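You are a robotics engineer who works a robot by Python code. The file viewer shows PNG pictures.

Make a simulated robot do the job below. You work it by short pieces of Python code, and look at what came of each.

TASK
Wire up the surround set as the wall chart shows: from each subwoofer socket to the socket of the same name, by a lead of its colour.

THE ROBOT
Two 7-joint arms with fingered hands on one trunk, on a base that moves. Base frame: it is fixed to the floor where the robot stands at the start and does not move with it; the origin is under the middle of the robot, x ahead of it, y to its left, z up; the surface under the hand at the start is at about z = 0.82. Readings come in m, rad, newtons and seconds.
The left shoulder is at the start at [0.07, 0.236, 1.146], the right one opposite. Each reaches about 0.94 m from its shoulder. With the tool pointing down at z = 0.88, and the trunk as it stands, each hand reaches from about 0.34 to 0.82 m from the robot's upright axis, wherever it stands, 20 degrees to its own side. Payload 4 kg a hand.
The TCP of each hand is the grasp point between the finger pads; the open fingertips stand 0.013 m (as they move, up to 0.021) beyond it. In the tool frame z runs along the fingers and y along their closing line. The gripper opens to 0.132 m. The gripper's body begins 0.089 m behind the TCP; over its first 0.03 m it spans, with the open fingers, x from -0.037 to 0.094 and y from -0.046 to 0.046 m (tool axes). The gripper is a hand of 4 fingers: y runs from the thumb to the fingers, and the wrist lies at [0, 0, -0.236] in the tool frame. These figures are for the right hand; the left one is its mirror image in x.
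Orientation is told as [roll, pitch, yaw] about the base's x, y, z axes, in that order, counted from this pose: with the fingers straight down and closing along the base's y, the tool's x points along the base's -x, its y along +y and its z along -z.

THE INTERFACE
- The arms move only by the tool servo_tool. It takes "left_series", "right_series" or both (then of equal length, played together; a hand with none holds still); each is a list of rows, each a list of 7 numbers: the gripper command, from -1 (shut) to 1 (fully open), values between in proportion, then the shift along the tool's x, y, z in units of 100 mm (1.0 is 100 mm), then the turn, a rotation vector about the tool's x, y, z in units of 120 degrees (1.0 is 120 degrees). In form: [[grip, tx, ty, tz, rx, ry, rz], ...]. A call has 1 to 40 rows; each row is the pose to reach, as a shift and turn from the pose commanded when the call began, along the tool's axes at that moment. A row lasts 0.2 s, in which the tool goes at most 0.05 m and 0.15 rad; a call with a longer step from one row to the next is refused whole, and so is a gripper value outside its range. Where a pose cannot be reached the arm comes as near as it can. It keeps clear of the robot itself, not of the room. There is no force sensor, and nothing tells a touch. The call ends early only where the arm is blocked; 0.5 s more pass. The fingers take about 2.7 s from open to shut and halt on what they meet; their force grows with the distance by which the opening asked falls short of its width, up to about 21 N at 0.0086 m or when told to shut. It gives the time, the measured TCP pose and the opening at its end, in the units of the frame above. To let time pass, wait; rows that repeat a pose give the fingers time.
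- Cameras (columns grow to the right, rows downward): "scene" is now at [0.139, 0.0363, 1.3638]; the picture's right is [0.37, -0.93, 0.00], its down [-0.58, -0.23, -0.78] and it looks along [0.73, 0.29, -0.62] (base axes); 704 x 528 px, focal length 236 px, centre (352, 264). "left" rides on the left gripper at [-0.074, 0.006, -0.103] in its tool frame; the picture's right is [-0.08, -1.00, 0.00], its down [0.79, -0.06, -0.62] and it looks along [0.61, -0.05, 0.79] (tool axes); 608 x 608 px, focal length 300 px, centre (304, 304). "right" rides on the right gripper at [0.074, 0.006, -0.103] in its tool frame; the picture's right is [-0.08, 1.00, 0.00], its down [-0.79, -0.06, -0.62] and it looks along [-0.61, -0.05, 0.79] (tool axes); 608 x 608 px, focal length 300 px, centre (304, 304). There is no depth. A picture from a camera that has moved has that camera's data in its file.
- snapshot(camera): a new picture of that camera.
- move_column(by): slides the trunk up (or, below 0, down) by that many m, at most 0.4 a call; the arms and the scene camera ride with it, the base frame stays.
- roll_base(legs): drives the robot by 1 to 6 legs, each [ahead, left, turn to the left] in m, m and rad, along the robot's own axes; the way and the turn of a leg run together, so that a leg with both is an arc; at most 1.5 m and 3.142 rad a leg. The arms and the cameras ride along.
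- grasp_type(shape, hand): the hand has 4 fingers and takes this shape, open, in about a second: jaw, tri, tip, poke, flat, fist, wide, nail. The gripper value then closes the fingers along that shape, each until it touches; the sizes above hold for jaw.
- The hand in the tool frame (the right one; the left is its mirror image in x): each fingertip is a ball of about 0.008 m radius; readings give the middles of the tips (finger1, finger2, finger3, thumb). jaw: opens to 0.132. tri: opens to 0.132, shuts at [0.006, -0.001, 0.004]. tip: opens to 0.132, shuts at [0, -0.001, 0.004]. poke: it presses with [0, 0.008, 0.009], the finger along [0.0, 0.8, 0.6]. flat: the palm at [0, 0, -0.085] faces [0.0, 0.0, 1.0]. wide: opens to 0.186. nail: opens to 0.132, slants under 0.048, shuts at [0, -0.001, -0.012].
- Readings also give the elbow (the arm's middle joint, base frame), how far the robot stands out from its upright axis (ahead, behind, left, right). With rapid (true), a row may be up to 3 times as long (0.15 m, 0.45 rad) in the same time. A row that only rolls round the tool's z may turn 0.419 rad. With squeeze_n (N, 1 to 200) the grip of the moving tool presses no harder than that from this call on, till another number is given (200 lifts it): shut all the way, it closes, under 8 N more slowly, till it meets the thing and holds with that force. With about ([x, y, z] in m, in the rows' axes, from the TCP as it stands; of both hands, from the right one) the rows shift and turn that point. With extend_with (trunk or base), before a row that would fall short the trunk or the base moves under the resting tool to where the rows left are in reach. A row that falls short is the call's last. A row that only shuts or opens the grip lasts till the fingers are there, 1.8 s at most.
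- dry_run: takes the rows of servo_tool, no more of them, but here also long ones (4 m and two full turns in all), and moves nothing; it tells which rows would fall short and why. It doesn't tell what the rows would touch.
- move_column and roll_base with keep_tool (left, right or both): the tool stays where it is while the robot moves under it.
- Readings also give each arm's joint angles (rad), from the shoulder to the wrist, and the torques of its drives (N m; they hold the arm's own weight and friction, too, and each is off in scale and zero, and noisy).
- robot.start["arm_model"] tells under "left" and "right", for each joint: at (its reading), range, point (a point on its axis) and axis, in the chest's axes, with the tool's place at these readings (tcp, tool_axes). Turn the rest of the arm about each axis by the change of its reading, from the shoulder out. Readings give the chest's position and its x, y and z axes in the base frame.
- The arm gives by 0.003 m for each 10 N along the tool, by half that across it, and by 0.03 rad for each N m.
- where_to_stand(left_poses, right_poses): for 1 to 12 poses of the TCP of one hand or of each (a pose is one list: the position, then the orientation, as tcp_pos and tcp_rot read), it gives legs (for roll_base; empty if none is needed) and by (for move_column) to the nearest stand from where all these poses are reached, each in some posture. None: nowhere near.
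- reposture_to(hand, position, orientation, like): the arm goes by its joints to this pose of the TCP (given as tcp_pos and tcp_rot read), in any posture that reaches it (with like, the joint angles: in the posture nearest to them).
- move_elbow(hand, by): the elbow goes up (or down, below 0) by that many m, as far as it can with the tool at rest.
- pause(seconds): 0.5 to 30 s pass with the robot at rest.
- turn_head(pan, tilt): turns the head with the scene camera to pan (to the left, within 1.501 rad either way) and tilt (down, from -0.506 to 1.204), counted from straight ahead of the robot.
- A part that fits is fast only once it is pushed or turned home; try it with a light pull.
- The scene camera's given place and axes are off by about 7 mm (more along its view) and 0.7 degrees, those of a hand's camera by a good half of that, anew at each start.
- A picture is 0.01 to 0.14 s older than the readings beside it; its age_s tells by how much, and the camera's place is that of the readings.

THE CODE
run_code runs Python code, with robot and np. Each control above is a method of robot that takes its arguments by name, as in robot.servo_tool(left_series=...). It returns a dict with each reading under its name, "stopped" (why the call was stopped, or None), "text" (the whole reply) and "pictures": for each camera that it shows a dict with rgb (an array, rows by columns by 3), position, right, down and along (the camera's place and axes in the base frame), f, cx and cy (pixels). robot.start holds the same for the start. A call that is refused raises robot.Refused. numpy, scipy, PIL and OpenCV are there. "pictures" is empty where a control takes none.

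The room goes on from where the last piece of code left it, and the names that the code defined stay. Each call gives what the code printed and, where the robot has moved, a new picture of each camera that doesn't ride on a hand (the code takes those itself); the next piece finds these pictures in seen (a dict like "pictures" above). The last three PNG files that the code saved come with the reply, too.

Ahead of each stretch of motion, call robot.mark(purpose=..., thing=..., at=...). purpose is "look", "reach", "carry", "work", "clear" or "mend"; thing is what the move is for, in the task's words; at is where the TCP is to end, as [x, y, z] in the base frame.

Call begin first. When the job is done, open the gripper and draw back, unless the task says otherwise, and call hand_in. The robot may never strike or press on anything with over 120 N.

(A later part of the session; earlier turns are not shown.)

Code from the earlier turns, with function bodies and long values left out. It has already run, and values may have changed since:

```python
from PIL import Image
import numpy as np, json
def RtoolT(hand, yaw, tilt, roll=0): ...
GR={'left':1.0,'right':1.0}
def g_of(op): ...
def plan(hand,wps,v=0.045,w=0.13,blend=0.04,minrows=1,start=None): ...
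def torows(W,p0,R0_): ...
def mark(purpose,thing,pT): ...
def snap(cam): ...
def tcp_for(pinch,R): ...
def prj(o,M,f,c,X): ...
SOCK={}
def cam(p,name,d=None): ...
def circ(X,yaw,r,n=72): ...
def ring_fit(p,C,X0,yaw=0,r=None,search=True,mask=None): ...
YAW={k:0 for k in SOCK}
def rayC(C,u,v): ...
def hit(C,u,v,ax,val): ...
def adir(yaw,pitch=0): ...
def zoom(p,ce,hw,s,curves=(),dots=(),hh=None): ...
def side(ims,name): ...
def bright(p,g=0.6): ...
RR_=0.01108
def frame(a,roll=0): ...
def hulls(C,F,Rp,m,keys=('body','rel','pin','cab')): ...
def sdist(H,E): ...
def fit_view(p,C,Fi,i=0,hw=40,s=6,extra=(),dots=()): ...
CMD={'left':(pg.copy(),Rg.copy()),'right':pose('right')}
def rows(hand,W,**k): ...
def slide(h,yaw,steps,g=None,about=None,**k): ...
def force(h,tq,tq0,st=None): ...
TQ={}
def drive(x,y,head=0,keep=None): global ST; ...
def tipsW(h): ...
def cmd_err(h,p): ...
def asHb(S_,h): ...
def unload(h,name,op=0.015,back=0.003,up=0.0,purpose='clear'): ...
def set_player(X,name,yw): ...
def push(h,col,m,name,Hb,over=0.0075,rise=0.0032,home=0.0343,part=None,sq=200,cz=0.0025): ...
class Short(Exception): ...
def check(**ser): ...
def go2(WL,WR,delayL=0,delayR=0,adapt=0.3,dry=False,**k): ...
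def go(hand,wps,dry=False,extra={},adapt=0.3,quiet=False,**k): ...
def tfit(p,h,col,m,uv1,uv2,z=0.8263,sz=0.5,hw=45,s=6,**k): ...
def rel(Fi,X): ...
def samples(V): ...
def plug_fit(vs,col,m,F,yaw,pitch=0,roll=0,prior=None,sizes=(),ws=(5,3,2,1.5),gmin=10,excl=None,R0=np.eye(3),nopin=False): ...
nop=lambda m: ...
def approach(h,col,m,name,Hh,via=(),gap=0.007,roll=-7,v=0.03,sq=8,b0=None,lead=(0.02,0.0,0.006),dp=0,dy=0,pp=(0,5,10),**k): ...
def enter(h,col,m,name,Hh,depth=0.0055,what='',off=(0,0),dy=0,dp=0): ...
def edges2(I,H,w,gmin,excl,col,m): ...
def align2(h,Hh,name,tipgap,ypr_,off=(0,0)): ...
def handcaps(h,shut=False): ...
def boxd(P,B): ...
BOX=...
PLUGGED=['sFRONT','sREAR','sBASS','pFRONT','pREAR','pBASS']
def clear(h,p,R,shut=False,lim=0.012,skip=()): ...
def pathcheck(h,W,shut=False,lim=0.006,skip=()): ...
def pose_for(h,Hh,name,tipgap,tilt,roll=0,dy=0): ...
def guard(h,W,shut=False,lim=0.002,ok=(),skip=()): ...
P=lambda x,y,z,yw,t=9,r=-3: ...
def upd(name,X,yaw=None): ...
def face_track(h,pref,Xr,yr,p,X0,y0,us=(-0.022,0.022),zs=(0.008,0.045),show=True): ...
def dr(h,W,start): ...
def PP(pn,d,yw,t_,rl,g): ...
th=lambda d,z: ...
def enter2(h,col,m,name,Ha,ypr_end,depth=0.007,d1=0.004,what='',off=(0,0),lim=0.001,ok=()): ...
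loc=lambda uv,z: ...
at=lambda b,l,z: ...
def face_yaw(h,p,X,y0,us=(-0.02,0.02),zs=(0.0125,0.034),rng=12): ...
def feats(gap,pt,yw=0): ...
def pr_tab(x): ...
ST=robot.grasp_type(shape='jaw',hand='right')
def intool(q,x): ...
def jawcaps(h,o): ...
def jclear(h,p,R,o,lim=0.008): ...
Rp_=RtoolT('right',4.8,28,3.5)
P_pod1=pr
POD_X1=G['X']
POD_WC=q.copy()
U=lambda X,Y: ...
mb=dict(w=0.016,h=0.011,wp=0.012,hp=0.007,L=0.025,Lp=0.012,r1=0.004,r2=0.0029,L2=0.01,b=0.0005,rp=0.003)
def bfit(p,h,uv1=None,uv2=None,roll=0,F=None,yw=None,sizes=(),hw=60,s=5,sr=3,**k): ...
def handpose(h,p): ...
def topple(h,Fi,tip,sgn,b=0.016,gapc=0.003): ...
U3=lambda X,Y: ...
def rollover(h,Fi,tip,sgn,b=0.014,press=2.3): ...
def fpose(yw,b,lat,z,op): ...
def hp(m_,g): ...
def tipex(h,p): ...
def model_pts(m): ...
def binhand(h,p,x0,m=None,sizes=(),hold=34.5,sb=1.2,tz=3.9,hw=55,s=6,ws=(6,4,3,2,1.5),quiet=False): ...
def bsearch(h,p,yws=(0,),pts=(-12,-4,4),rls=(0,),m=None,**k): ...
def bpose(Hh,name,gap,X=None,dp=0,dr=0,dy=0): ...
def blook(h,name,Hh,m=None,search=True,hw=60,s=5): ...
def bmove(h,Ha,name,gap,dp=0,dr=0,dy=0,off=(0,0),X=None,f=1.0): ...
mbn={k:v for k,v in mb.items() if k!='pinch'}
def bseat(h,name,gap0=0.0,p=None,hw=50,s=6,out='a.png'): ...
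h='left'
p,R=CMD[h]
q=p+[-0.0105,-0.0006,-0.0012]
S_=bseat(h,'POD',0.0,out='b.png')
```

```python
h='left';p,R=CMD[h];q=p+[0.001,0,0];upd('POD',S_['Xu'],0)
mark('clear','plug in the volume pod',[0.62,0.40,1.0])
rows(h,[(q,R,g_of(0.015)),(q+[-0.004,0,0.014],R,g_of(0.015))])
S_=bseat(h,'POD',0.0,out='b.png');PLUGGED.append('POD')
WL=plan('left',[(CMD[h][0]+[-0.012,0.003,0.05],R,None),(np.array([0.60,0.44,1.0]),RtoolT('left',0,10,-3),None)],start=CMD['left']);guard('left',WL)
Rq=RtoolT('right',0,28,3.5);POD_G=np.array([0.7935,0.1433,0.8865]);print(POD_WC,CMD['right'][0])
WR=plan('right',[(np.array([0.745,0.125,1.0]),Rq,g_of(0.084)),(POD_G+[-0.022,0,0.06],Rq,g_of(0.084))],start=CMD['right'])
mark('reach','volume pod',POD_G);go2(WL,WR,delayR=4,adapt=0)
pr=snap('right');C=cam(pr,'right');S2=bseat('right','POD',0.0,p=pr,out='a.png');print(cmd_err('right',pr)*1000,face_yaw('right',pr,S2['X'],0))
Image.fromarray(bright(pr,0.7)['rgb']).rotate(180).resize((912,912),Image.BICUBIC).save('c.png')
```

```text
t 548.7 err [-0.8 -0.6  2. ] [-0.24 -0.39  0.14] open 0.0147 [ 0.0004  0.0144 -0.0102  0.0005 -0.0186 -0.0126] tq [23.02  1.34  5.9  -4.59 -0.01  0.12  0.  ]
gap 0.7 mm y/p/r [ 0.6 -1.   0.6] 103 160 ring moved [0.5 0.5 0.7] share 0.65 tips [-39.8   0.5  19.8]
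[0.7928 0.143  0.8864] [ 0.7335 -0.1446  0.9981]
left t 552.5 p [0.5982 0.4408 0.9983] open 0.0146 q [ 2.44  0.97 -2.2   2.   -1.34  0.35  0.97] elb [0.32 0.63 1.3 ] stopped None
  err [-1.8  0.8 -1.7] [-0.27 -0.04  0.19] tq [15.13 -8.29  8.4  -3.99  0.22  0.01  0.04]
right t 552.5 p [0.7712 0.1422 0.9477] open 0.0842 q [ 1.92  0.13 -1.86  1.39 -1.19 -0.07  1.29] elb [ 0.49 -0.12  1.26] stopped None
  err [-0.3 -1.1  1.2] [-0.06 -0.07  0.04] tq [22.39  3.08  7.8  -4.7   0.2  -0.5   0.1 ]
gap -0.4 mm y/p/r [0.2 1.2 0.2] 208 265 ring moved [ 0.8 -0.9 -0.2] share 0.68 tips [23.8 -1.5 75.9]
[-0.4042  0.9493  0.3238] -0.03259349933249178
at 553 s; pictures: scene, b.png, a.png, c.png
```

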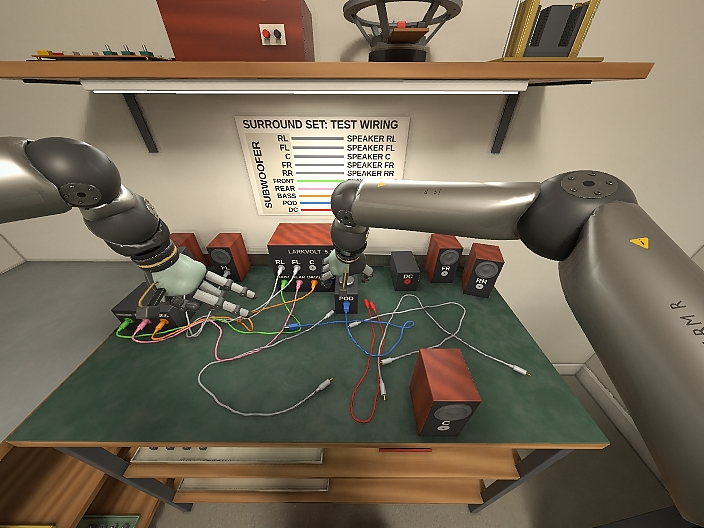

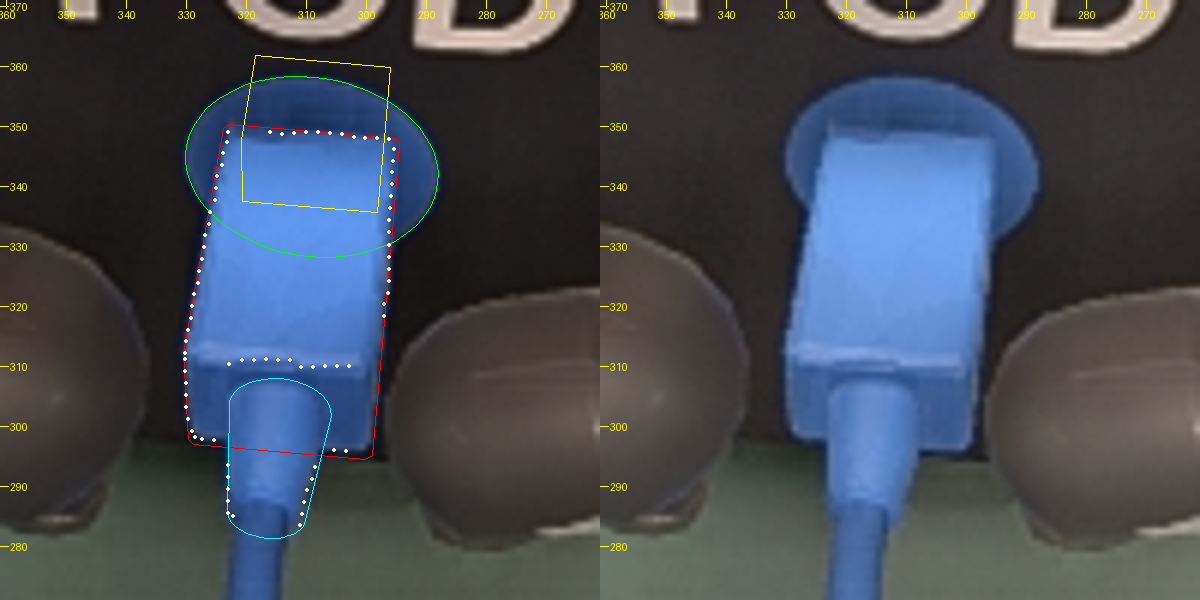

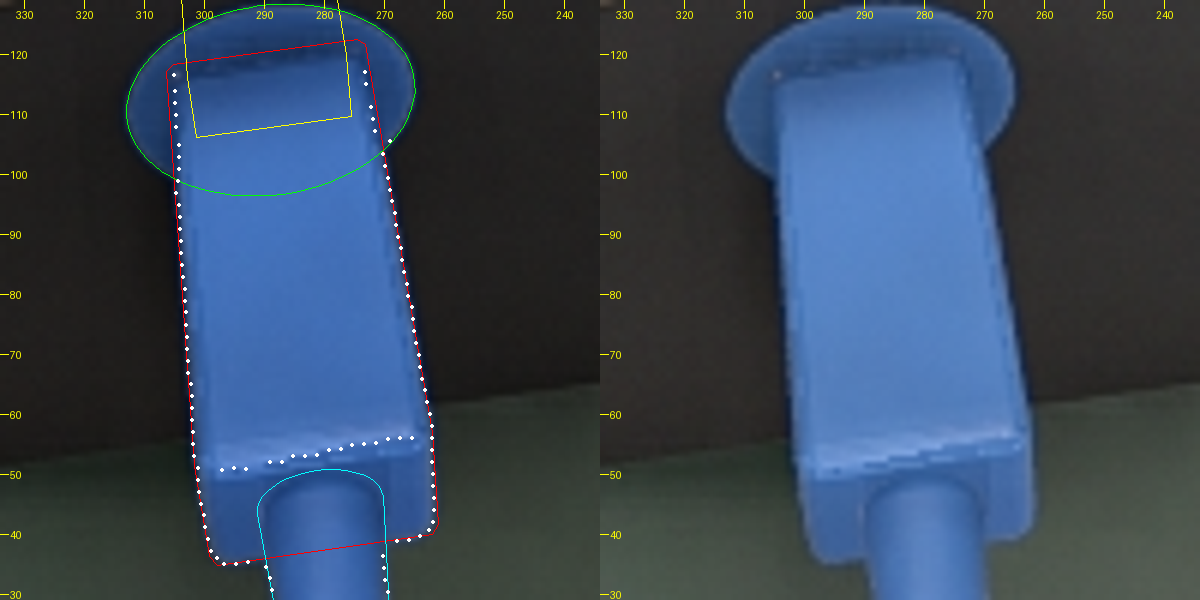

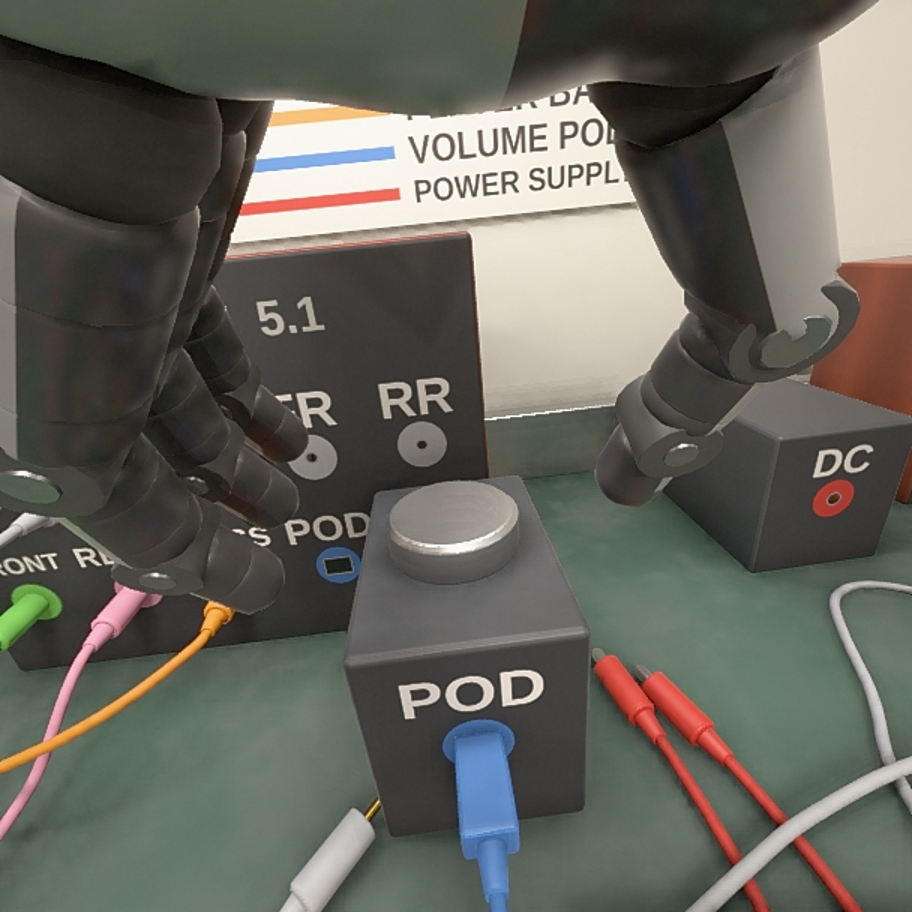

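```python
h='right';POD_G=np.array([0.790,0.1436,0.8865])
go(h,[(POD_G,Rq,None)],v=0.02,adapt=0,quiet=True)
p,R=CMD[h];rows(h,[(p,R,g_of(0.055)),(p,R,g_of(0.055))],squeeze_n=16)
pr=snap(h);S2=bseat(h,'POD',0.0,p=pr,out='a.png');pw,Rw=handpose(h,pr);print(tipsW(h),pw,S2['X']-pw,face_yaw(h,pr,S2['X'],0))
POD_rel=Rw.T@(S2['X']-pw);print(POD_rel,(lambda a:a[1].T@(POD_X1-a[0]))(handpose(h,P_pod1)))
```

```text
err [ 1.2 -0.6  0.9] [-0.06  0.04  0.09] tq [23.56  3.07  7.63 -4.14  0.3  -0.6   0.11]
t 555.2 err [ 0.6  1.1 -0.5] [-0.06  0.04  0.09] open 0.0644 [-0.0003  0.0391  0.005   0.0005 -0.0435  0.0026] tq [22.92  2.9   7.28 -5.11 -0.08 -0.64  0.05]
gap -1.1 mm y/p/r [0.2 3.2 0.2] 268 357 ring moved [ 1.  -0.5  0.5] share 0.67 tips [42.6 -0.2 16.4]
[[0.7717 0.184  0.8733]
 [0.7931 0.184  0.8841]
 [0.8133 0.1837 0.8945]
 [0.7914 0.1014 0.8809]] [0.7909 0.145  0.8869] [-0.0399 -0.0019 -0.0209] 0.00024051178885164023
[ 0.045  -0.0032 -0.0004] [ 0.0437 -0.0018 -0.0013]
at 555 s; pictures: scene, a.png
```

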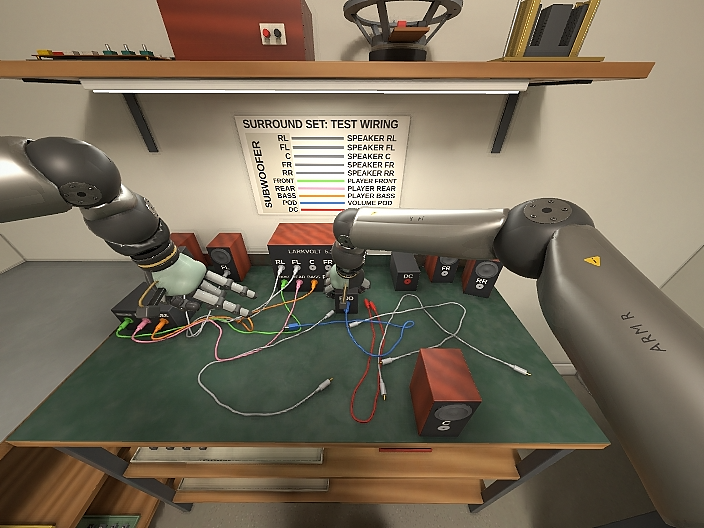

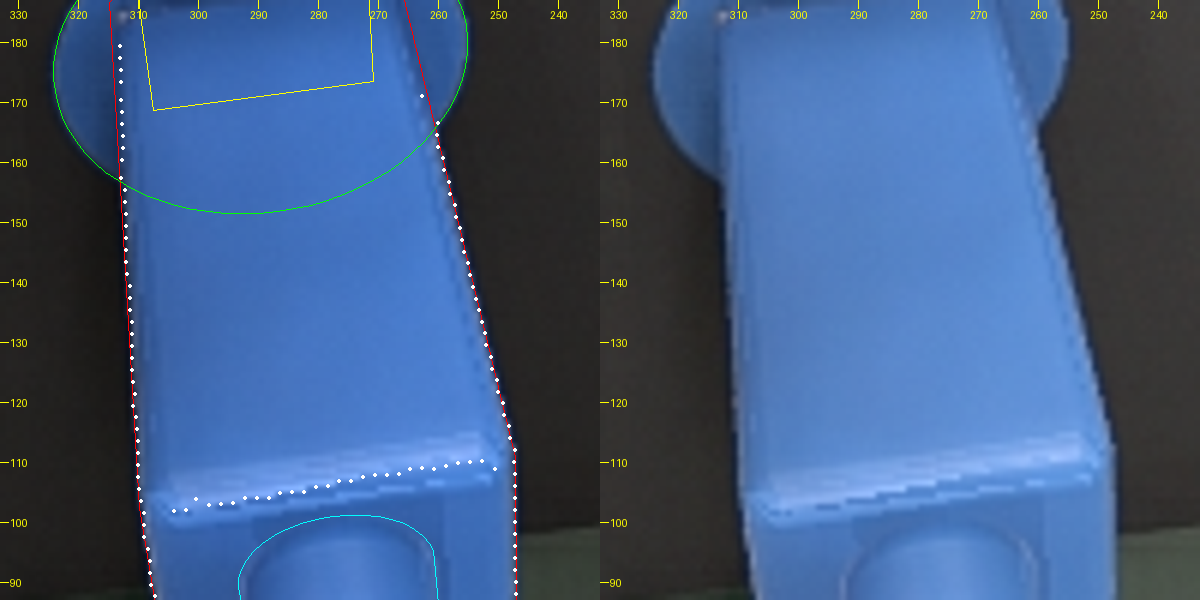

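```python
h='right';p,R=CMD[h];HOME=np.array([0.9335,0.0518,0.8865])
wps=[(p+[-0.014,-0.004,0.022],R,None),(np.array([0.779,0.044,0.909]),RtoolT('right',2,28,3.5),None),(np.array([0.86,0.0465,0.908]),Rp_,None),(HOME+[-0.003,0,0.016],Rp_,None),(HOME+[0,0,0.003],Rp_,None)]
W=plan(h,wps,start=CMD[h],v=0.035,blend=0.015)
sv=BOX.pop('PODb');BOX.pop('knob')
for w in W:
    Q=w[1]@R.T;cs=np.array([w[0]+Q@(np.r_[np.array([0.751,0.1431])+[a_,b_],0.83]-p) for a_ in np.linspace(0,0.1,6) for b_ in (-0.034,0.034)])
    print(w[0].round(3),jclear(h,w[0],w[1],0.068,0.005),[round(boxd(cs,BOX[k]).min()*1000) for k in ('sub','DCb')])
check(right_series=torows(W,*CMD[h]));mark('carry','volume pod, back to its place',HOME);tq=np.array(ST[h+'_joint torques']);rows(h,W)
pr=snap(h);SOCK['POD']=np.array([0.894,0.048,0.868]);YAW['POD']=4.8;S2=bseat(h,'POD',0.0,p=pr,out='b.png');print(S2['X'],cmd_err(h,pr)*1000)
Image.fromarray(bright(pr,0.7)['rgb']).rotate(180).resize((912,912),Image.BICUBIC).save('c.png')
```

```text
[0.783 0.142 0.898] {} [7, 130]
[0.777 0.121 0.909] {} [14, 111]
[0.778 0.088 0.909] {} [13, 79]
[0.779 0.054 0.909] {} [36, 47]
[0.808 0.045 0.909] {} [42, 36]
[0.841 0.046 0.908] {} [40, 35]
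[0.875 0.048 0.907] {} [37, 34]
[0.908 0.05  0.904] {} [35, 35]
[0.93  0.052 0.9  ] {} [33, 36]
[0.934 0.052 0.89 ] {} [33, 36]
t 557.7 err [ 2.9  1.1 -0.2] [-0.13  0.44 -0.26] open 0.0641 [ 0.      0.0379  0.0055  0.0003 -0.0446  0.0036] tq [30.63  2.41  2.86 -8.22  1.19 -0.8   0.01]
gap -2.3 mm y/p/r [ 0.1  4.3 -0.7] 214 299 ring moved [ 2.3 -0.5 -0.2] share 0.67 tips [44.4 -0.5 14. ]
[0.8963 0.0477 0.8678] [-2.6428 -1.9515  0.8991]
at 558 s; pictures: scene, b.png, c.png
```

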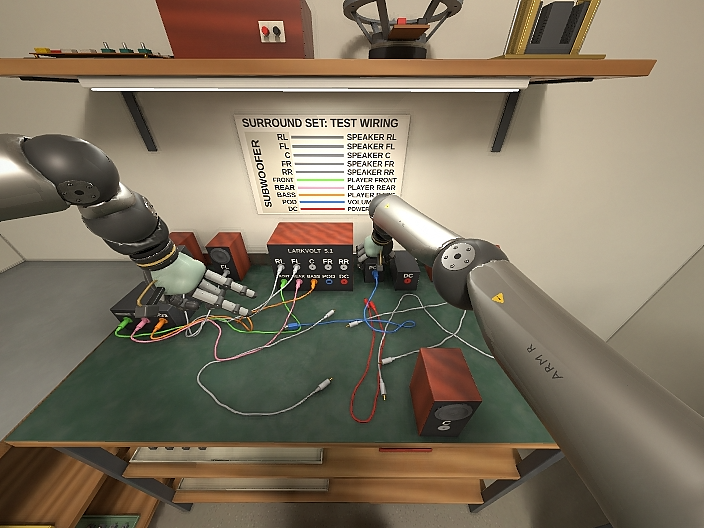

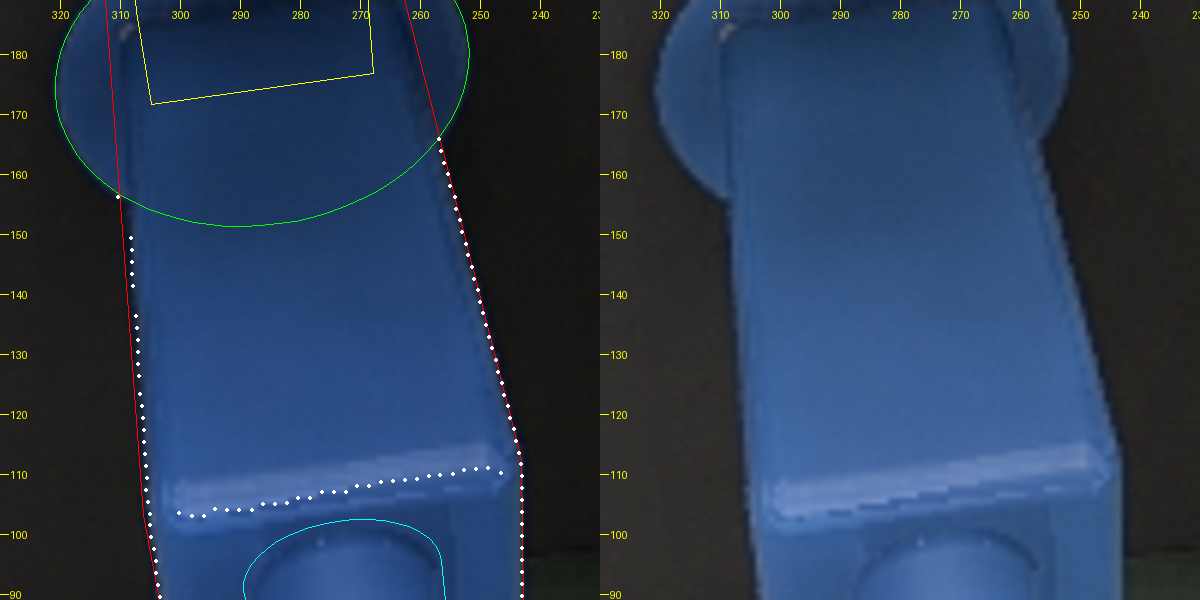

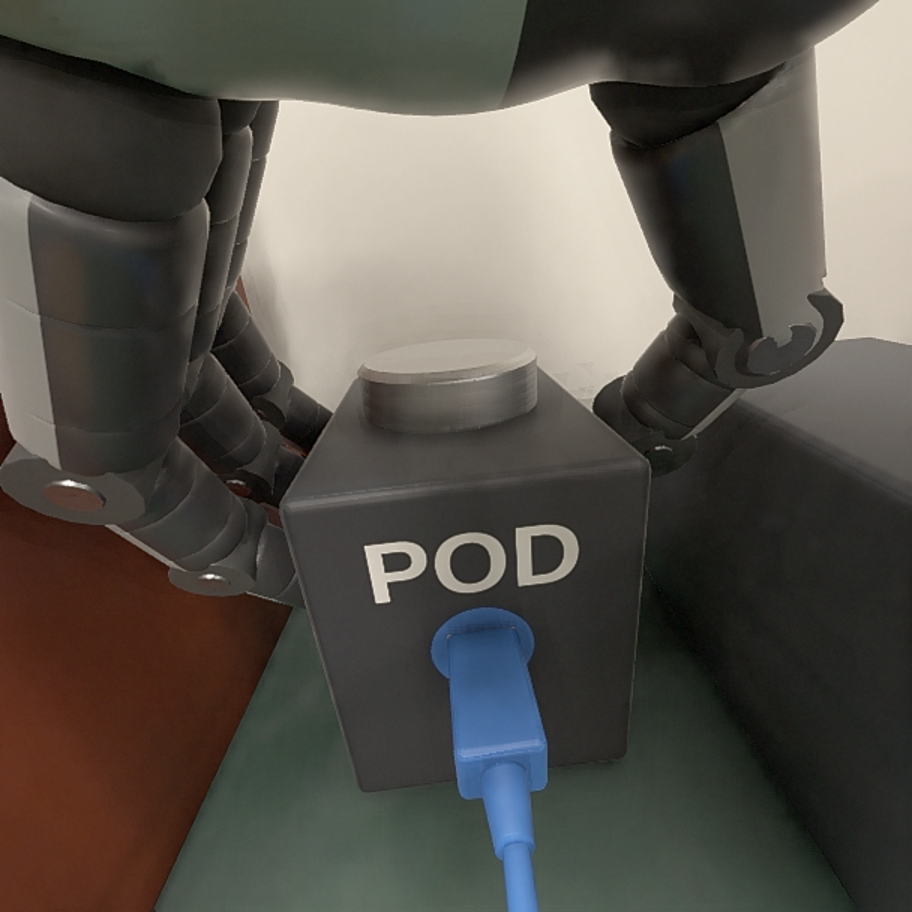

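```python
h='right';p,R=CMD[h];q=p+[-0.0008,-0.0018,-0.003];ap=adir(4.8)
rows(h,[(q,R,GR[h])]);mark('clear','volume pod',[0.78,0.06,1.0]);rows(h,[(q,R,g_of(0.077))])
pr=snap(h);print(handpose(h,pr)[0],tipsW(h))
go(h,[(q-ap*0.022+[0,0,0.042],R,None),(q-ap*0.06+[0,0,0.095],R,None),(np.array([0.77,0.06,1.0]),RtoolT('right',15,16,4),None)],v=0.03,blend=0.03)
pr=snap(h);SOCK['POD']=np.array([0.8955,0.048,0.8655]);S2=bseat(h,'POD',0.0,p=pr,out='b.png',hw=30,s=10);print(S2['X'])
BOX['PODb']=((0.8965,0.048),4.8,0.1,0.068,0.906);BOX['knob']=((0.9225,0.0502),4.8,0.048,0.048,0.92)
Image.fromarray(bright(pr,0.7)['rgb']).rotate(180).resize((1216,1216),Image.BICUBIC).save('c.png')
```

```text
t 558.5 err [3.5 0.7 1.7] [-0.25 -0.26 -0.17] open 0.0641 [ 0.      0.0379  0.0055  0.0003 -0.0446  0.0036] tq [28.36  2.08  2.59 -7.71  0.68 -0.53  0.1 ]
t 560.7 err [ 1.6  1.2 -1. ] [-0.11 -0.08 -0.21] open 0.0773 [ 0.0001  0.0463  0.0046 -0.0001 -0.0484  0.0024] tq [26.84  1.38  2.95 -6.74  0.51 -0.26  0.09]
[0.9335 0.0516 0.8846] [[0.9125 0.096  0.8736]
 [0.9327 0.0977 0.8841]
 [0.9538 0.0988 0.8938]
 [0.9394 0.0033 0.8806]]
right t 563.5 p [0.7703 0.0606 1.0001] open 0.0771 q [ 2.02  0.27 -1.89  1.26 -1.26  0.33  0.78] elb [ 0.47 -0.17  1.29] stopped None
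  err [0.3 0.6 0.1] [-0.12  0.12 -0.2 ] tq [22.19  1.59  7.18 -5.23  0.28 -0.18  0.02]
gap 0.4 mm y/p/r [-0.4 -0.5 -0.1] 85 97 ring moved [ 0.  -2.3  1. ] share 0.47 tips [-123.    24.8  131. ]
[0.8957 0.0457 0.8665]
at 564 s; pictures: scene, b.png, c.png
```

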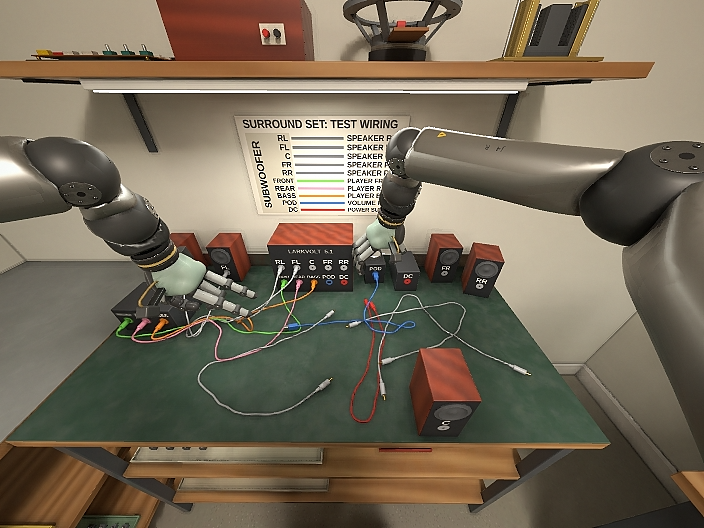

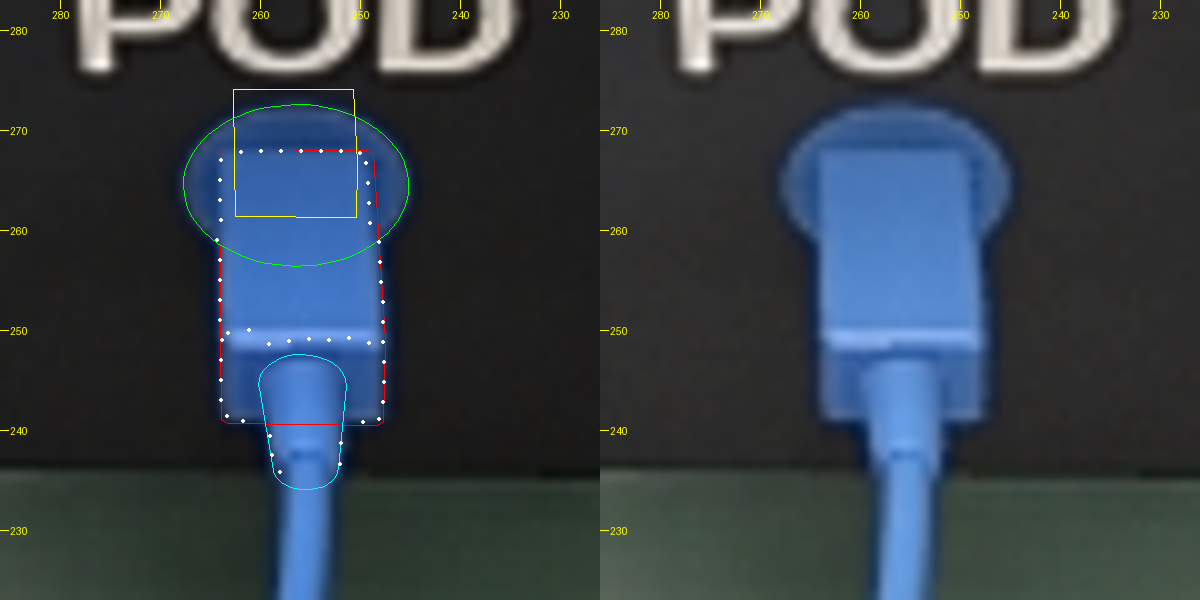

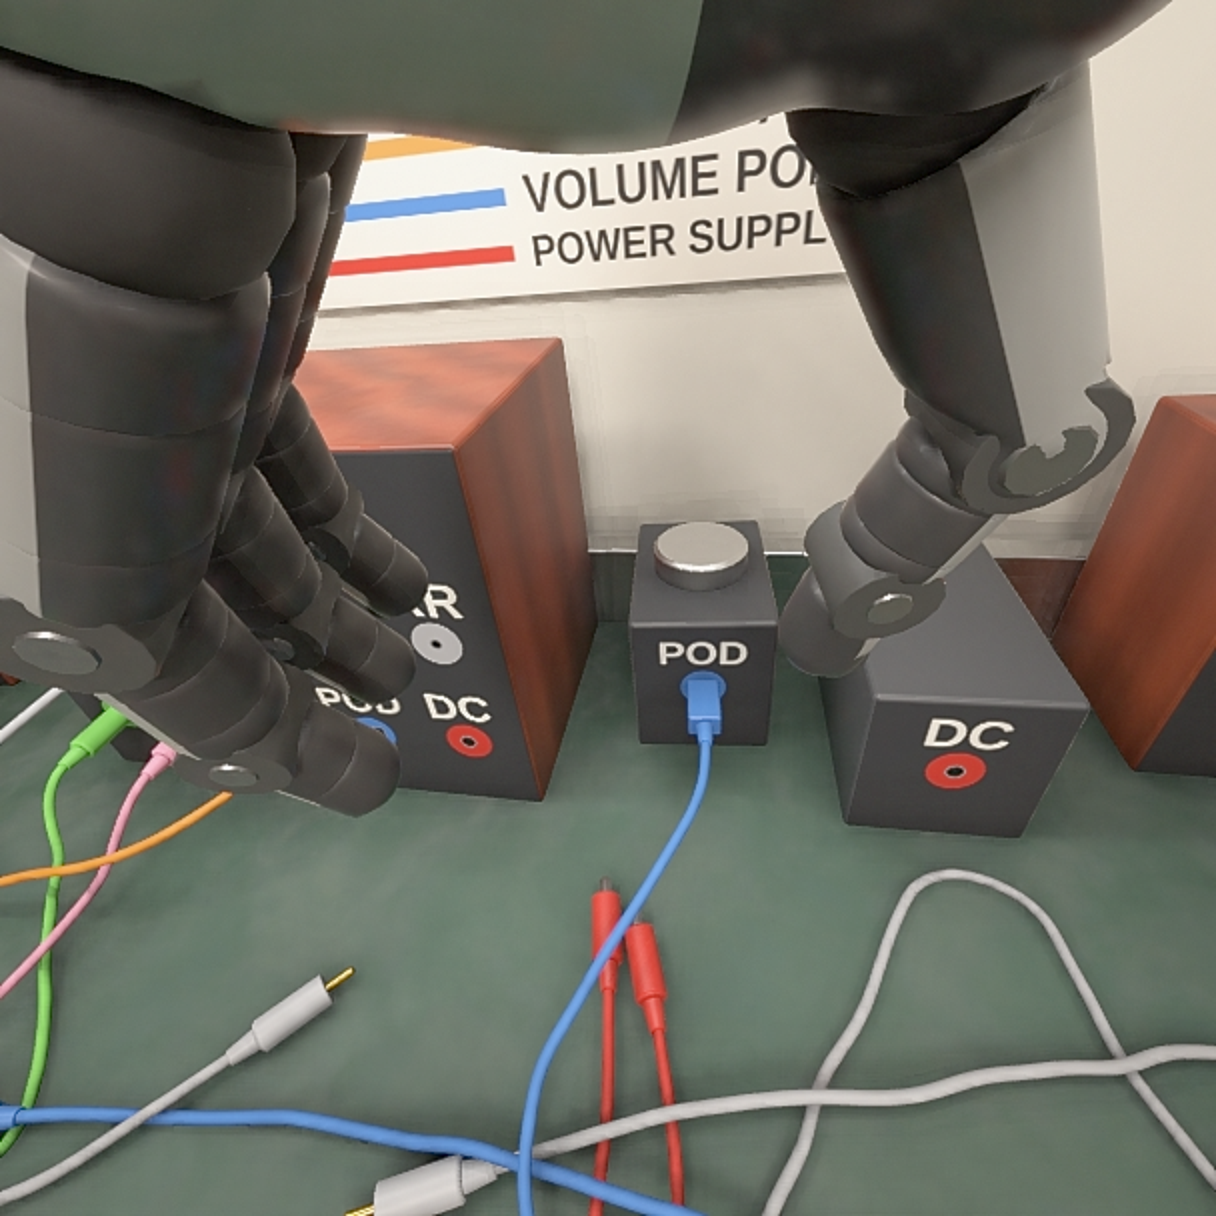

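```python
h='right';upd('POD',S2['Xu']);P_red=pr
for yw_ in (85,101):
  for t_ in (8,14):
    for rl in (5,12):
        Rh=RtoolT(h,yw_,t_,rl);pg=tcp_for([0.69,0.295,0.83],Rh)
        W=plan(h,[(pg+[0.0,-0.02,0.09],Rh,None),(pg,Rh,None)],start=CMD[h])
        try: check(**{h+'_series':torows(W,*CMD[h])});print(yw_,t_,rl,'ok')
        except Exception as e: print(yw_,t_,rl,str(e)[:190])
for t_ in (2,8,14):
  for rl in (5,9,12):
    Rh=RtoolT(h,0,t_,rl);pg=tcp_for([0.8175,0.203,0.869],Rh)
    W=plan(h,[(pg+[-0.05,0,0.03],Rh,None),(pg,Rh,None)],start=CMD[h])
    try: check(**{h+'_series':torows(W,*CMD[h])});r_='ok'
    except Exception as e: r_=str(e)[:100]
    print(t_,rl,r_,clear(h,pg,Rh,True,0.01),clear(h,pg,Rh,False,0.01))
```

```text
85 8 5 right hand would fall short: row 11, 12, 13 (row 11: the arm would meet the robot's body; short by 0.011 m and 0.017 rad; no clear posture reaches the last pose from here; it does with the b
85 8 12 right hand would fall short: row 11, 12, 13, 14 (row 11: the arm would meet the robot's body; short by 0.016 m and 0.052 rad; no clear posture reaches the last pose from here; it does with t
85 14 5 ok
85 14 12 ok
101 8 5 right hand would fall short: row 13, 14, 15 (row 13: the arm would meet the robot's body; short by 0.044 m and 0.07 rad; no clear posture reaches the last pose from here; it does with the ba
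101 8 12 right hand would fall short: row 12, 13, 14, 15, 16 (row 12: the arm would meet the robot's body; short by 0.009 m and 0.052 rad; no clear posture reaches the last pose from here; it does wi
101 14 5 ok
101 14 12 right hand would fall short: row 13, 14, 15 (row 13: the arm would meet the robot's body; short by 0.019 m and 0.035 rad; no clear posture reaches the last pose from here; it does with the b
2 5 right hand would fall short: row 6, 7, 8 (row 6: joint 2, 3 at its end (1 is at the shoulder); short ['front-sub 0', 'front-sREAR 5', 'palm0-sub -2', 'palm1-sub -2'] ['f2-sBASS 5', 'front-sub 0', 'front-sREAR 1', 'rear-sREAR 6', 'palm0-sub -2', 'palm1-sub -2']
2 9 right hand would fall short: row 7, 8 (row 7: joint 2, 3 at its end (1 is at the shoulder); short by ['front-sub 0', 'front-sREAR 5', 'palm0-sub -2', 'palm1-sub -2'] ['f2-sBASS 8', 'front-sub 0', 'front-sREAR 8', 'palm0-sub -2', 'palm1-sub -2']
2 12 right hand would fall short: row 7, 8 (row 7: joint 3 at its end (1 is at the shoulder); short by 0. ['front-sub 0', 'front-sREAR 6', 'palm0-sub -2', 'palm1-sub -2'] ['f2-sBASS 10', 'front-sub 0', 'front-sFL 9', 'palm0-sub -2', 'palm1-sub -2']
8 5 right hand would fall short: row 7, 8 (row 7: joint 2, 3 at its end (1 is at the shoulder); short by ['front-sub 0', 'front-sREAR 5', 'palm0-sub 8', 'palm1-sub 8'] ['f2-sBASS 5', 'front-sub 3', 'front-sREAR 4', 'rear-sREAR 5', 'palm0-sub 8', 'palm1-sub 8']
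8 9 right hand would fall short: row 8 (row 8: joint 2, 3 at its end (1 is at the shoulder); short by 0. ['front-sub 0', 'front-sREAR 6', 'rear-sREAR 9', 'palm0-sub 8', 'palm1-sub 8'] ['f2-sBASS 8', 'front-sub 3', 'front-sFL 9', 'palm0-sub 8', 'palm1-sub 8']
8 12 ok ['front-sub 0', 'front-sREAR 8', 'rear-sREAR 9', 'palm0-sub 8', 'palm1-sub 8'] ['f2-sBASS 10', 'front-sub 3', 'front-sFL 7', 'palm0-sub 8', 'palm1-sub 8']
14 5 ok ['front-sub -1', 'front-sREAR 6'] ['f2-sBASS 5', 'front-sub 3', 'front-sREAR 6', 'front-sFL 10', 'rear-sREAR 3']
14 9 ok ['front-sub -1', 'front-sREAR 7', 'rear-sREAR 8'] ['f2-sBASS 8', 'front-sub 3', 'front-sFL 8', 'rear-sREAR 8']
14 12 ok ['front-sub -1', 'front-sREAR 9', 'rear-sREAR 8'] ['f2-sBASS 10', 'front-sub 3', 'front-sFL 6']
at 564 s; pictures: scene
```

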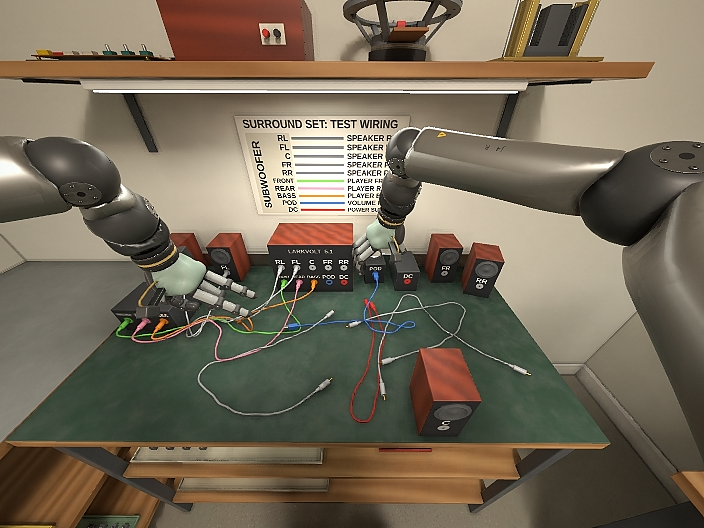

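```python
h='right';mark('reach','blue lead, other plug',[0.70,0.29,0.86])
ST=robot.grasp_type(shape='nail',hand='right');GR['right']=1.0
drive(0.09,0.22)
F=np.array([0.6914,0.309,0.828]);yw=101
pn=F-adir(yw)*0.016+frame(adir(yw))[:,1]*0.012;pn[2]=0.862
Rh=RtoolT(h,yw,20,10);pg=tcp_for(pn,Rh)
wps=[(pg+[0.0,-0.03,0.075],RtoolT(h,85,20,10),g_of(0.03)),(pg,Rh,g_of(0.03))]
W=plan(h,wps,start=CMD[h]);guard(h,W);print([w[0].round(3) for w in W[:4]])
go(h,wps)
pr=snap(h);B2=bfit(pr,h,F=F,yw=101,roll=90);pw,Rw=handpose(h,pr);print(pw+np.array(ST[h+'_fingertips'])@Rw.T);B2['im'].save('b.png')
Image.fromarray(bright(pr,0.7)['rgb']).rotate(180).resize((1216,1216),Image.BICUBIC).save('a.png')
```

```text
base [0.0918 0.2229 0.    ] -0.3 None t 566.1
[array([0.767, 0.155, 0.999]), array([0.759, 0.164, 0.993]), array([0.75 , 0.176, 0.986]), array([0.741, 0.187, 0.978])]
right t 569.5 p [0.6768 0.2942 0.8507] open 0.0288 q [ 1.82 -0.04 -2.15  1.06 -0.9   0.83 -0.45] elb [0.49 0.02 1.22] stopped None
  err [-1.4 -0.1 -1.4] [-0.16 -0.37  0.22] tq [23.89  3.15  6.49 -5.66  0.07  0.18  0.1 ]
blue [690.  310.6 828.  105.1   4.5  92. ] 163 230 [0.  0.2 0.2 0.1 0.2 0.2]
[[0.5824 0.25   0.8736]
 [0.6597 0.288  0.8667]
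 [0.5785 0.2942 0.8861]
 [0.7029 0.2966 0.8588]]
at 569 s; pictures: scene, b.png, a.png
```

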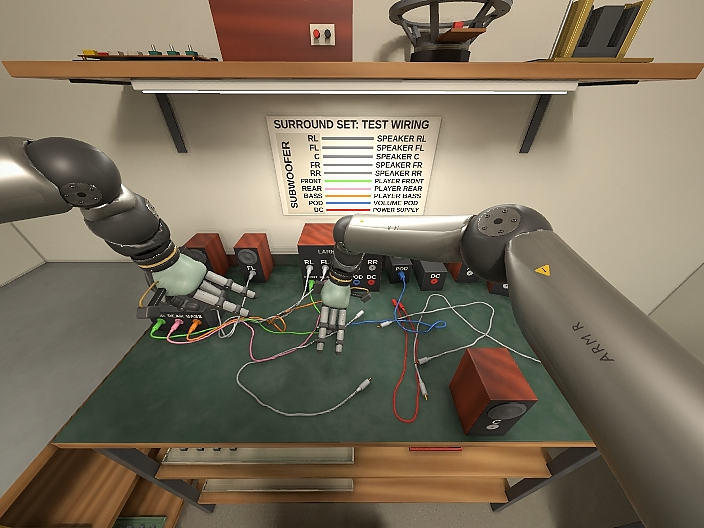

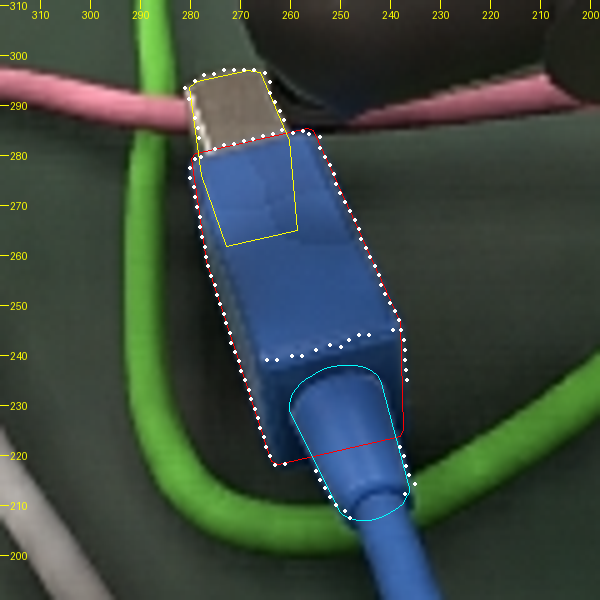

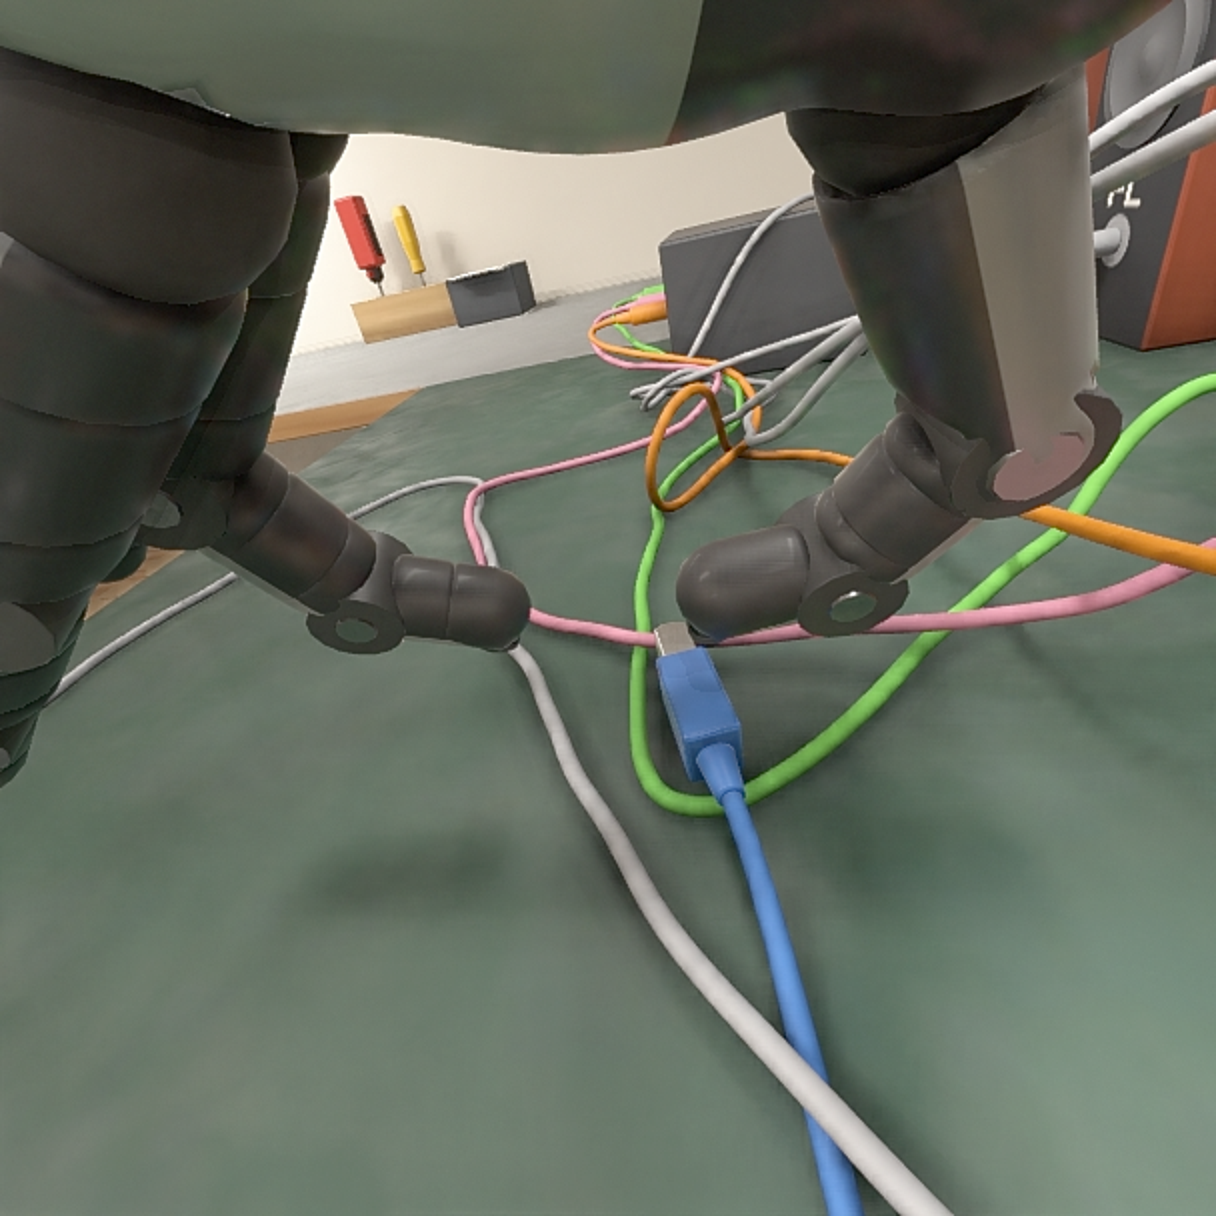

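```python
h='right';C=cam(pr,h);U=lambda X,Y:(608-X/2,608-Y/2)
mo={k:v for k,v in mb.items() if k not in('rg','pinch')}
B2=plug_fit([(pr,C)],'blue',dict(mo,L=0.0262),B2['F'],103,roll=90,prior=lambda x:[(x[2]-827.5)/0.7,x[4]/0.5,(x[5]-90)/2],ws=(4,3,2,1.5));B2['pic']=pr;print(B2['x'].round(1),B2['n'],B2['N'])
Sx=frame(adir(B2['x'][3]))
for n_,pts in dict(green=[(640,600),(638,700),(650,780),(700,807),(760,793),(820,750),(880,695),(935,640)],pink=[(560,622),(640,638),(740,637),(800,632),(900,624)],grey=[(530,670),(570,770),(630,870),(700,975),(815,1095)]).items():
    print(n_,[tuple((Sx.T@(hit(C,*U(*q),2,0.822)-B2['F'])*1000).round(0)[:2].tolist()) for q in pts])
```

```text
[690.  309.8 828.1 104.8   0.   91. ] 133 178
green [(47.0, 3.0), (2.0, 12.0), (-24.0, 14.0), (-34.0, 6.0), (-34.0, -7.0), (-27.0, -22.0), (-16.0, -41.0), (-3.0, -62.0)]
pink [(46.0, 29.0), (27.0, 7.0), (17.0, -19.0), (12.0, -34.0), (6.0, -58.0)]
grey [(25.0, 39.0), (-16.0, 31.0), (-44.0, 22.0), (-64.0, 14.0), (-82.0, 3.0)]
at 569 s; pictures: none, as the robot has not moved
```

```python
h='right';q,R,x0,z0=rollover(h,B2,3,-1,b=0.012);print(x0,z0)
W=plan(h,[(q(-4.5,22),R),(q(-4.5,16),R)],start=CMD[h],v=0.012,blend=0.004)
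W+=[(q(x,z),R,GR[h]) for x,z in [(-4.5,13.3),(-1.5,13.5),(2,13.2),(5,12.2),(8,10.6),(12,9.3),(17,10),(19,14)]]
guard(h,W);check(right_series=torows(W,*CMD[h]))
mark('work','blue plug, laid flat',W[-1][0]);rows(h,W)
pr=snap(h);Image.fromarray(bright(pr,0.7)['rgb']).rotate(180).resize((1216,1216),Image.BICUBIC).save('a.png');pw,Rw=handpose(h,pr);print(pw+np.array(ST[h+'_fingertips'])@Rw.T)
```

```text
-1.8189207298104615 30.8295374322044
t 572.2 err [-1.6  1.3 -0.8] [-0.04  0.13  0.06] open 0.0303 [ 0.0002  0.0233 -0.0108  0.     -0.0264 -0.0124] tq [23.61  3.28  5.19 -6.05  0.1   0.16  0.1 ]
[[0.6023 0.2598 0.8554]
 [0.6759 0.2969 0.847 ]
 [0.5977 0.3038 0.8698]
 [0.7242 0.306  0.8398]]
at 572 s; pictures: scene, a.png
```

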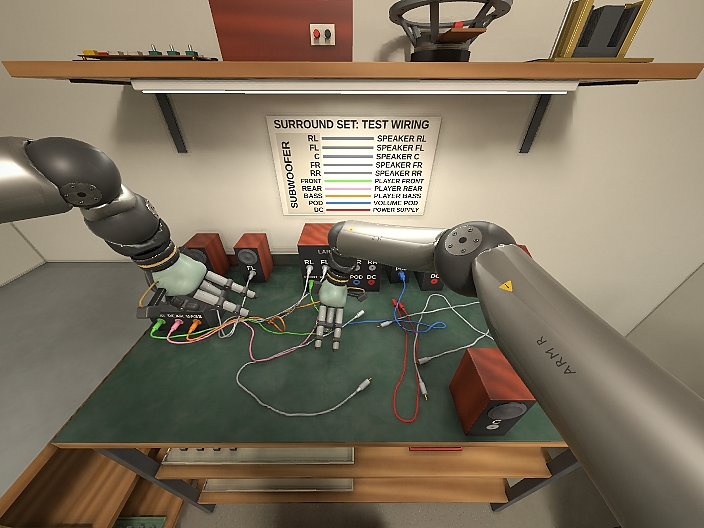

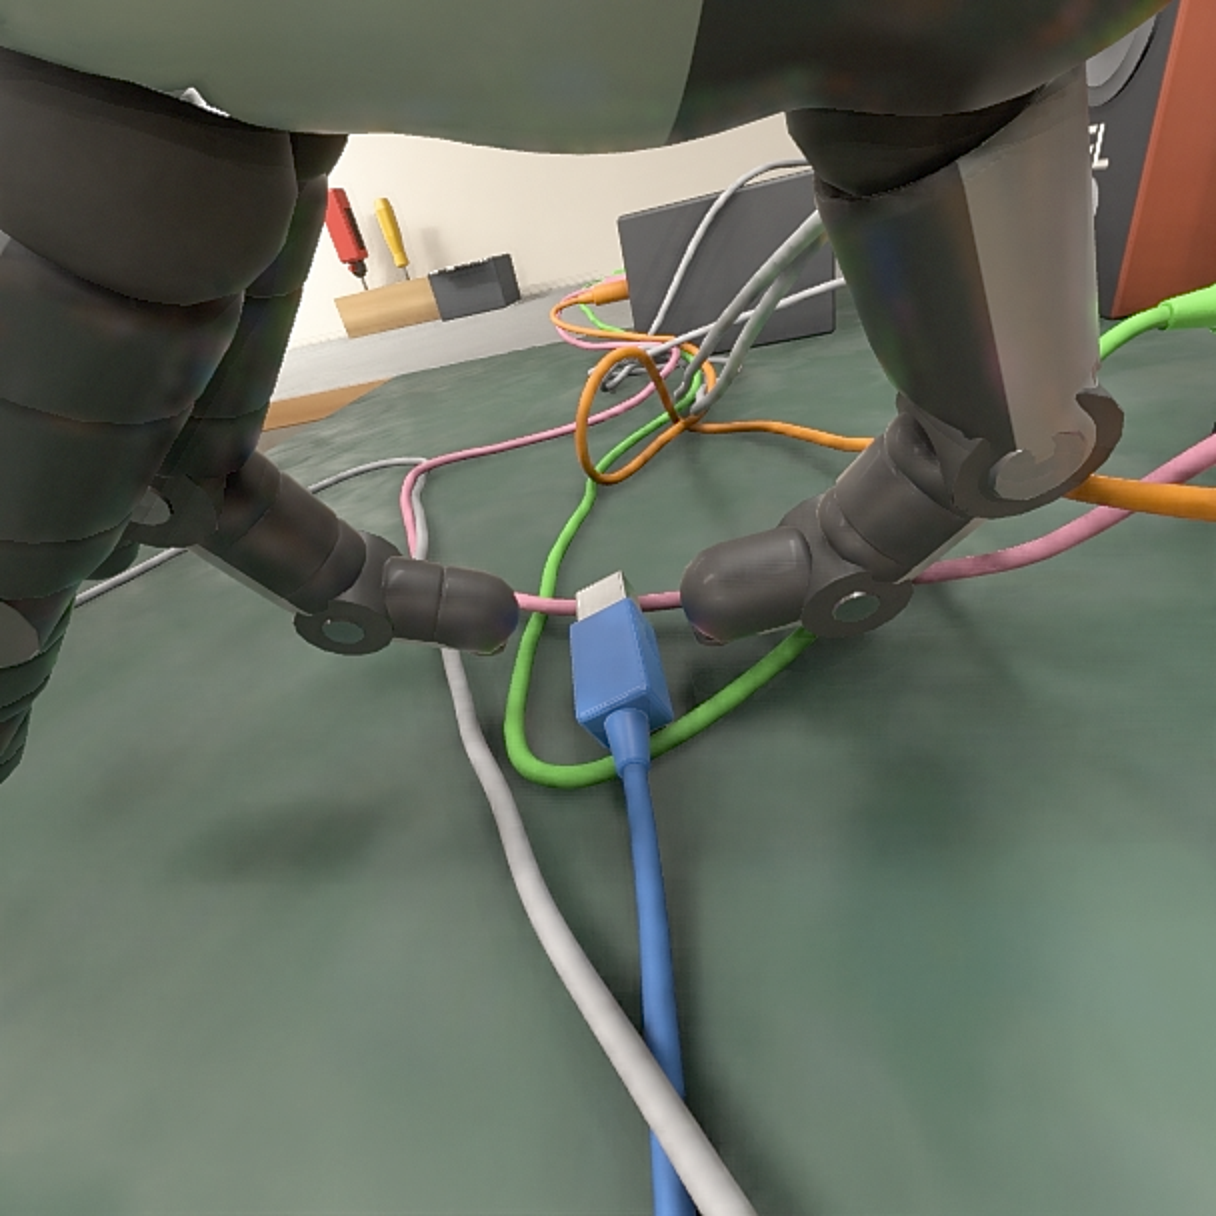

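```python
h='right';best=None
for r0 in (-15,-25,-35):
    Fi=bfit(pr,h,U(612,628),U(622,712),r0,sr=30)
    if best is None or Fi['n']>best['n']: best=Fi
B2=best;C=cam(pr,h);Sx=frame(adir(B2['x'][3]))
for n_,pts in dict(green=[(545,590),(516,700),(520,760),(570,778),(615,765),(680,732),(740,690),(800,640)],pink=[(530,603),(660,601),(930,573)]).items():
    print(n_,[tuple((Sx.T@(hit(C,*U(*q),2,0.822)-B2['F'])*1000).round(0)[:2].tolist()) for q in pts])
side([B2['im'],zoom(bright(pr,0.7),U(620,690),60,5)],'a.png')
```

```text
blue [697.  312.4 829.2 101.2   7.5 -25.3] 151 239 [0.1 0.2 0.1 0.1 0.2 0.5]
blue [697.  312.4 829.1 101.2   7.3 -25.1] 148 234 [0.1 0.2 0.1 0.1 0.2 0.5]
blue [696.9 312.5 829.2 101.2   7.6 -25.8] 145 239 [0.1 0.2 0.1 0.1 0.2 0.6]
green [(37.0, 17.0), (-8.0, 23.0), (-26.0, 21.0), (-33.0, 12.0), (-32.0, 3.0), (-27.0, -9.0), (-19.0, -23.0), (-8.0, -39.0)]
pink [(32.0, 22.0), (19.0, -13.0), (6.0, -74.0)]
at 572 s; pictures: a.png
```

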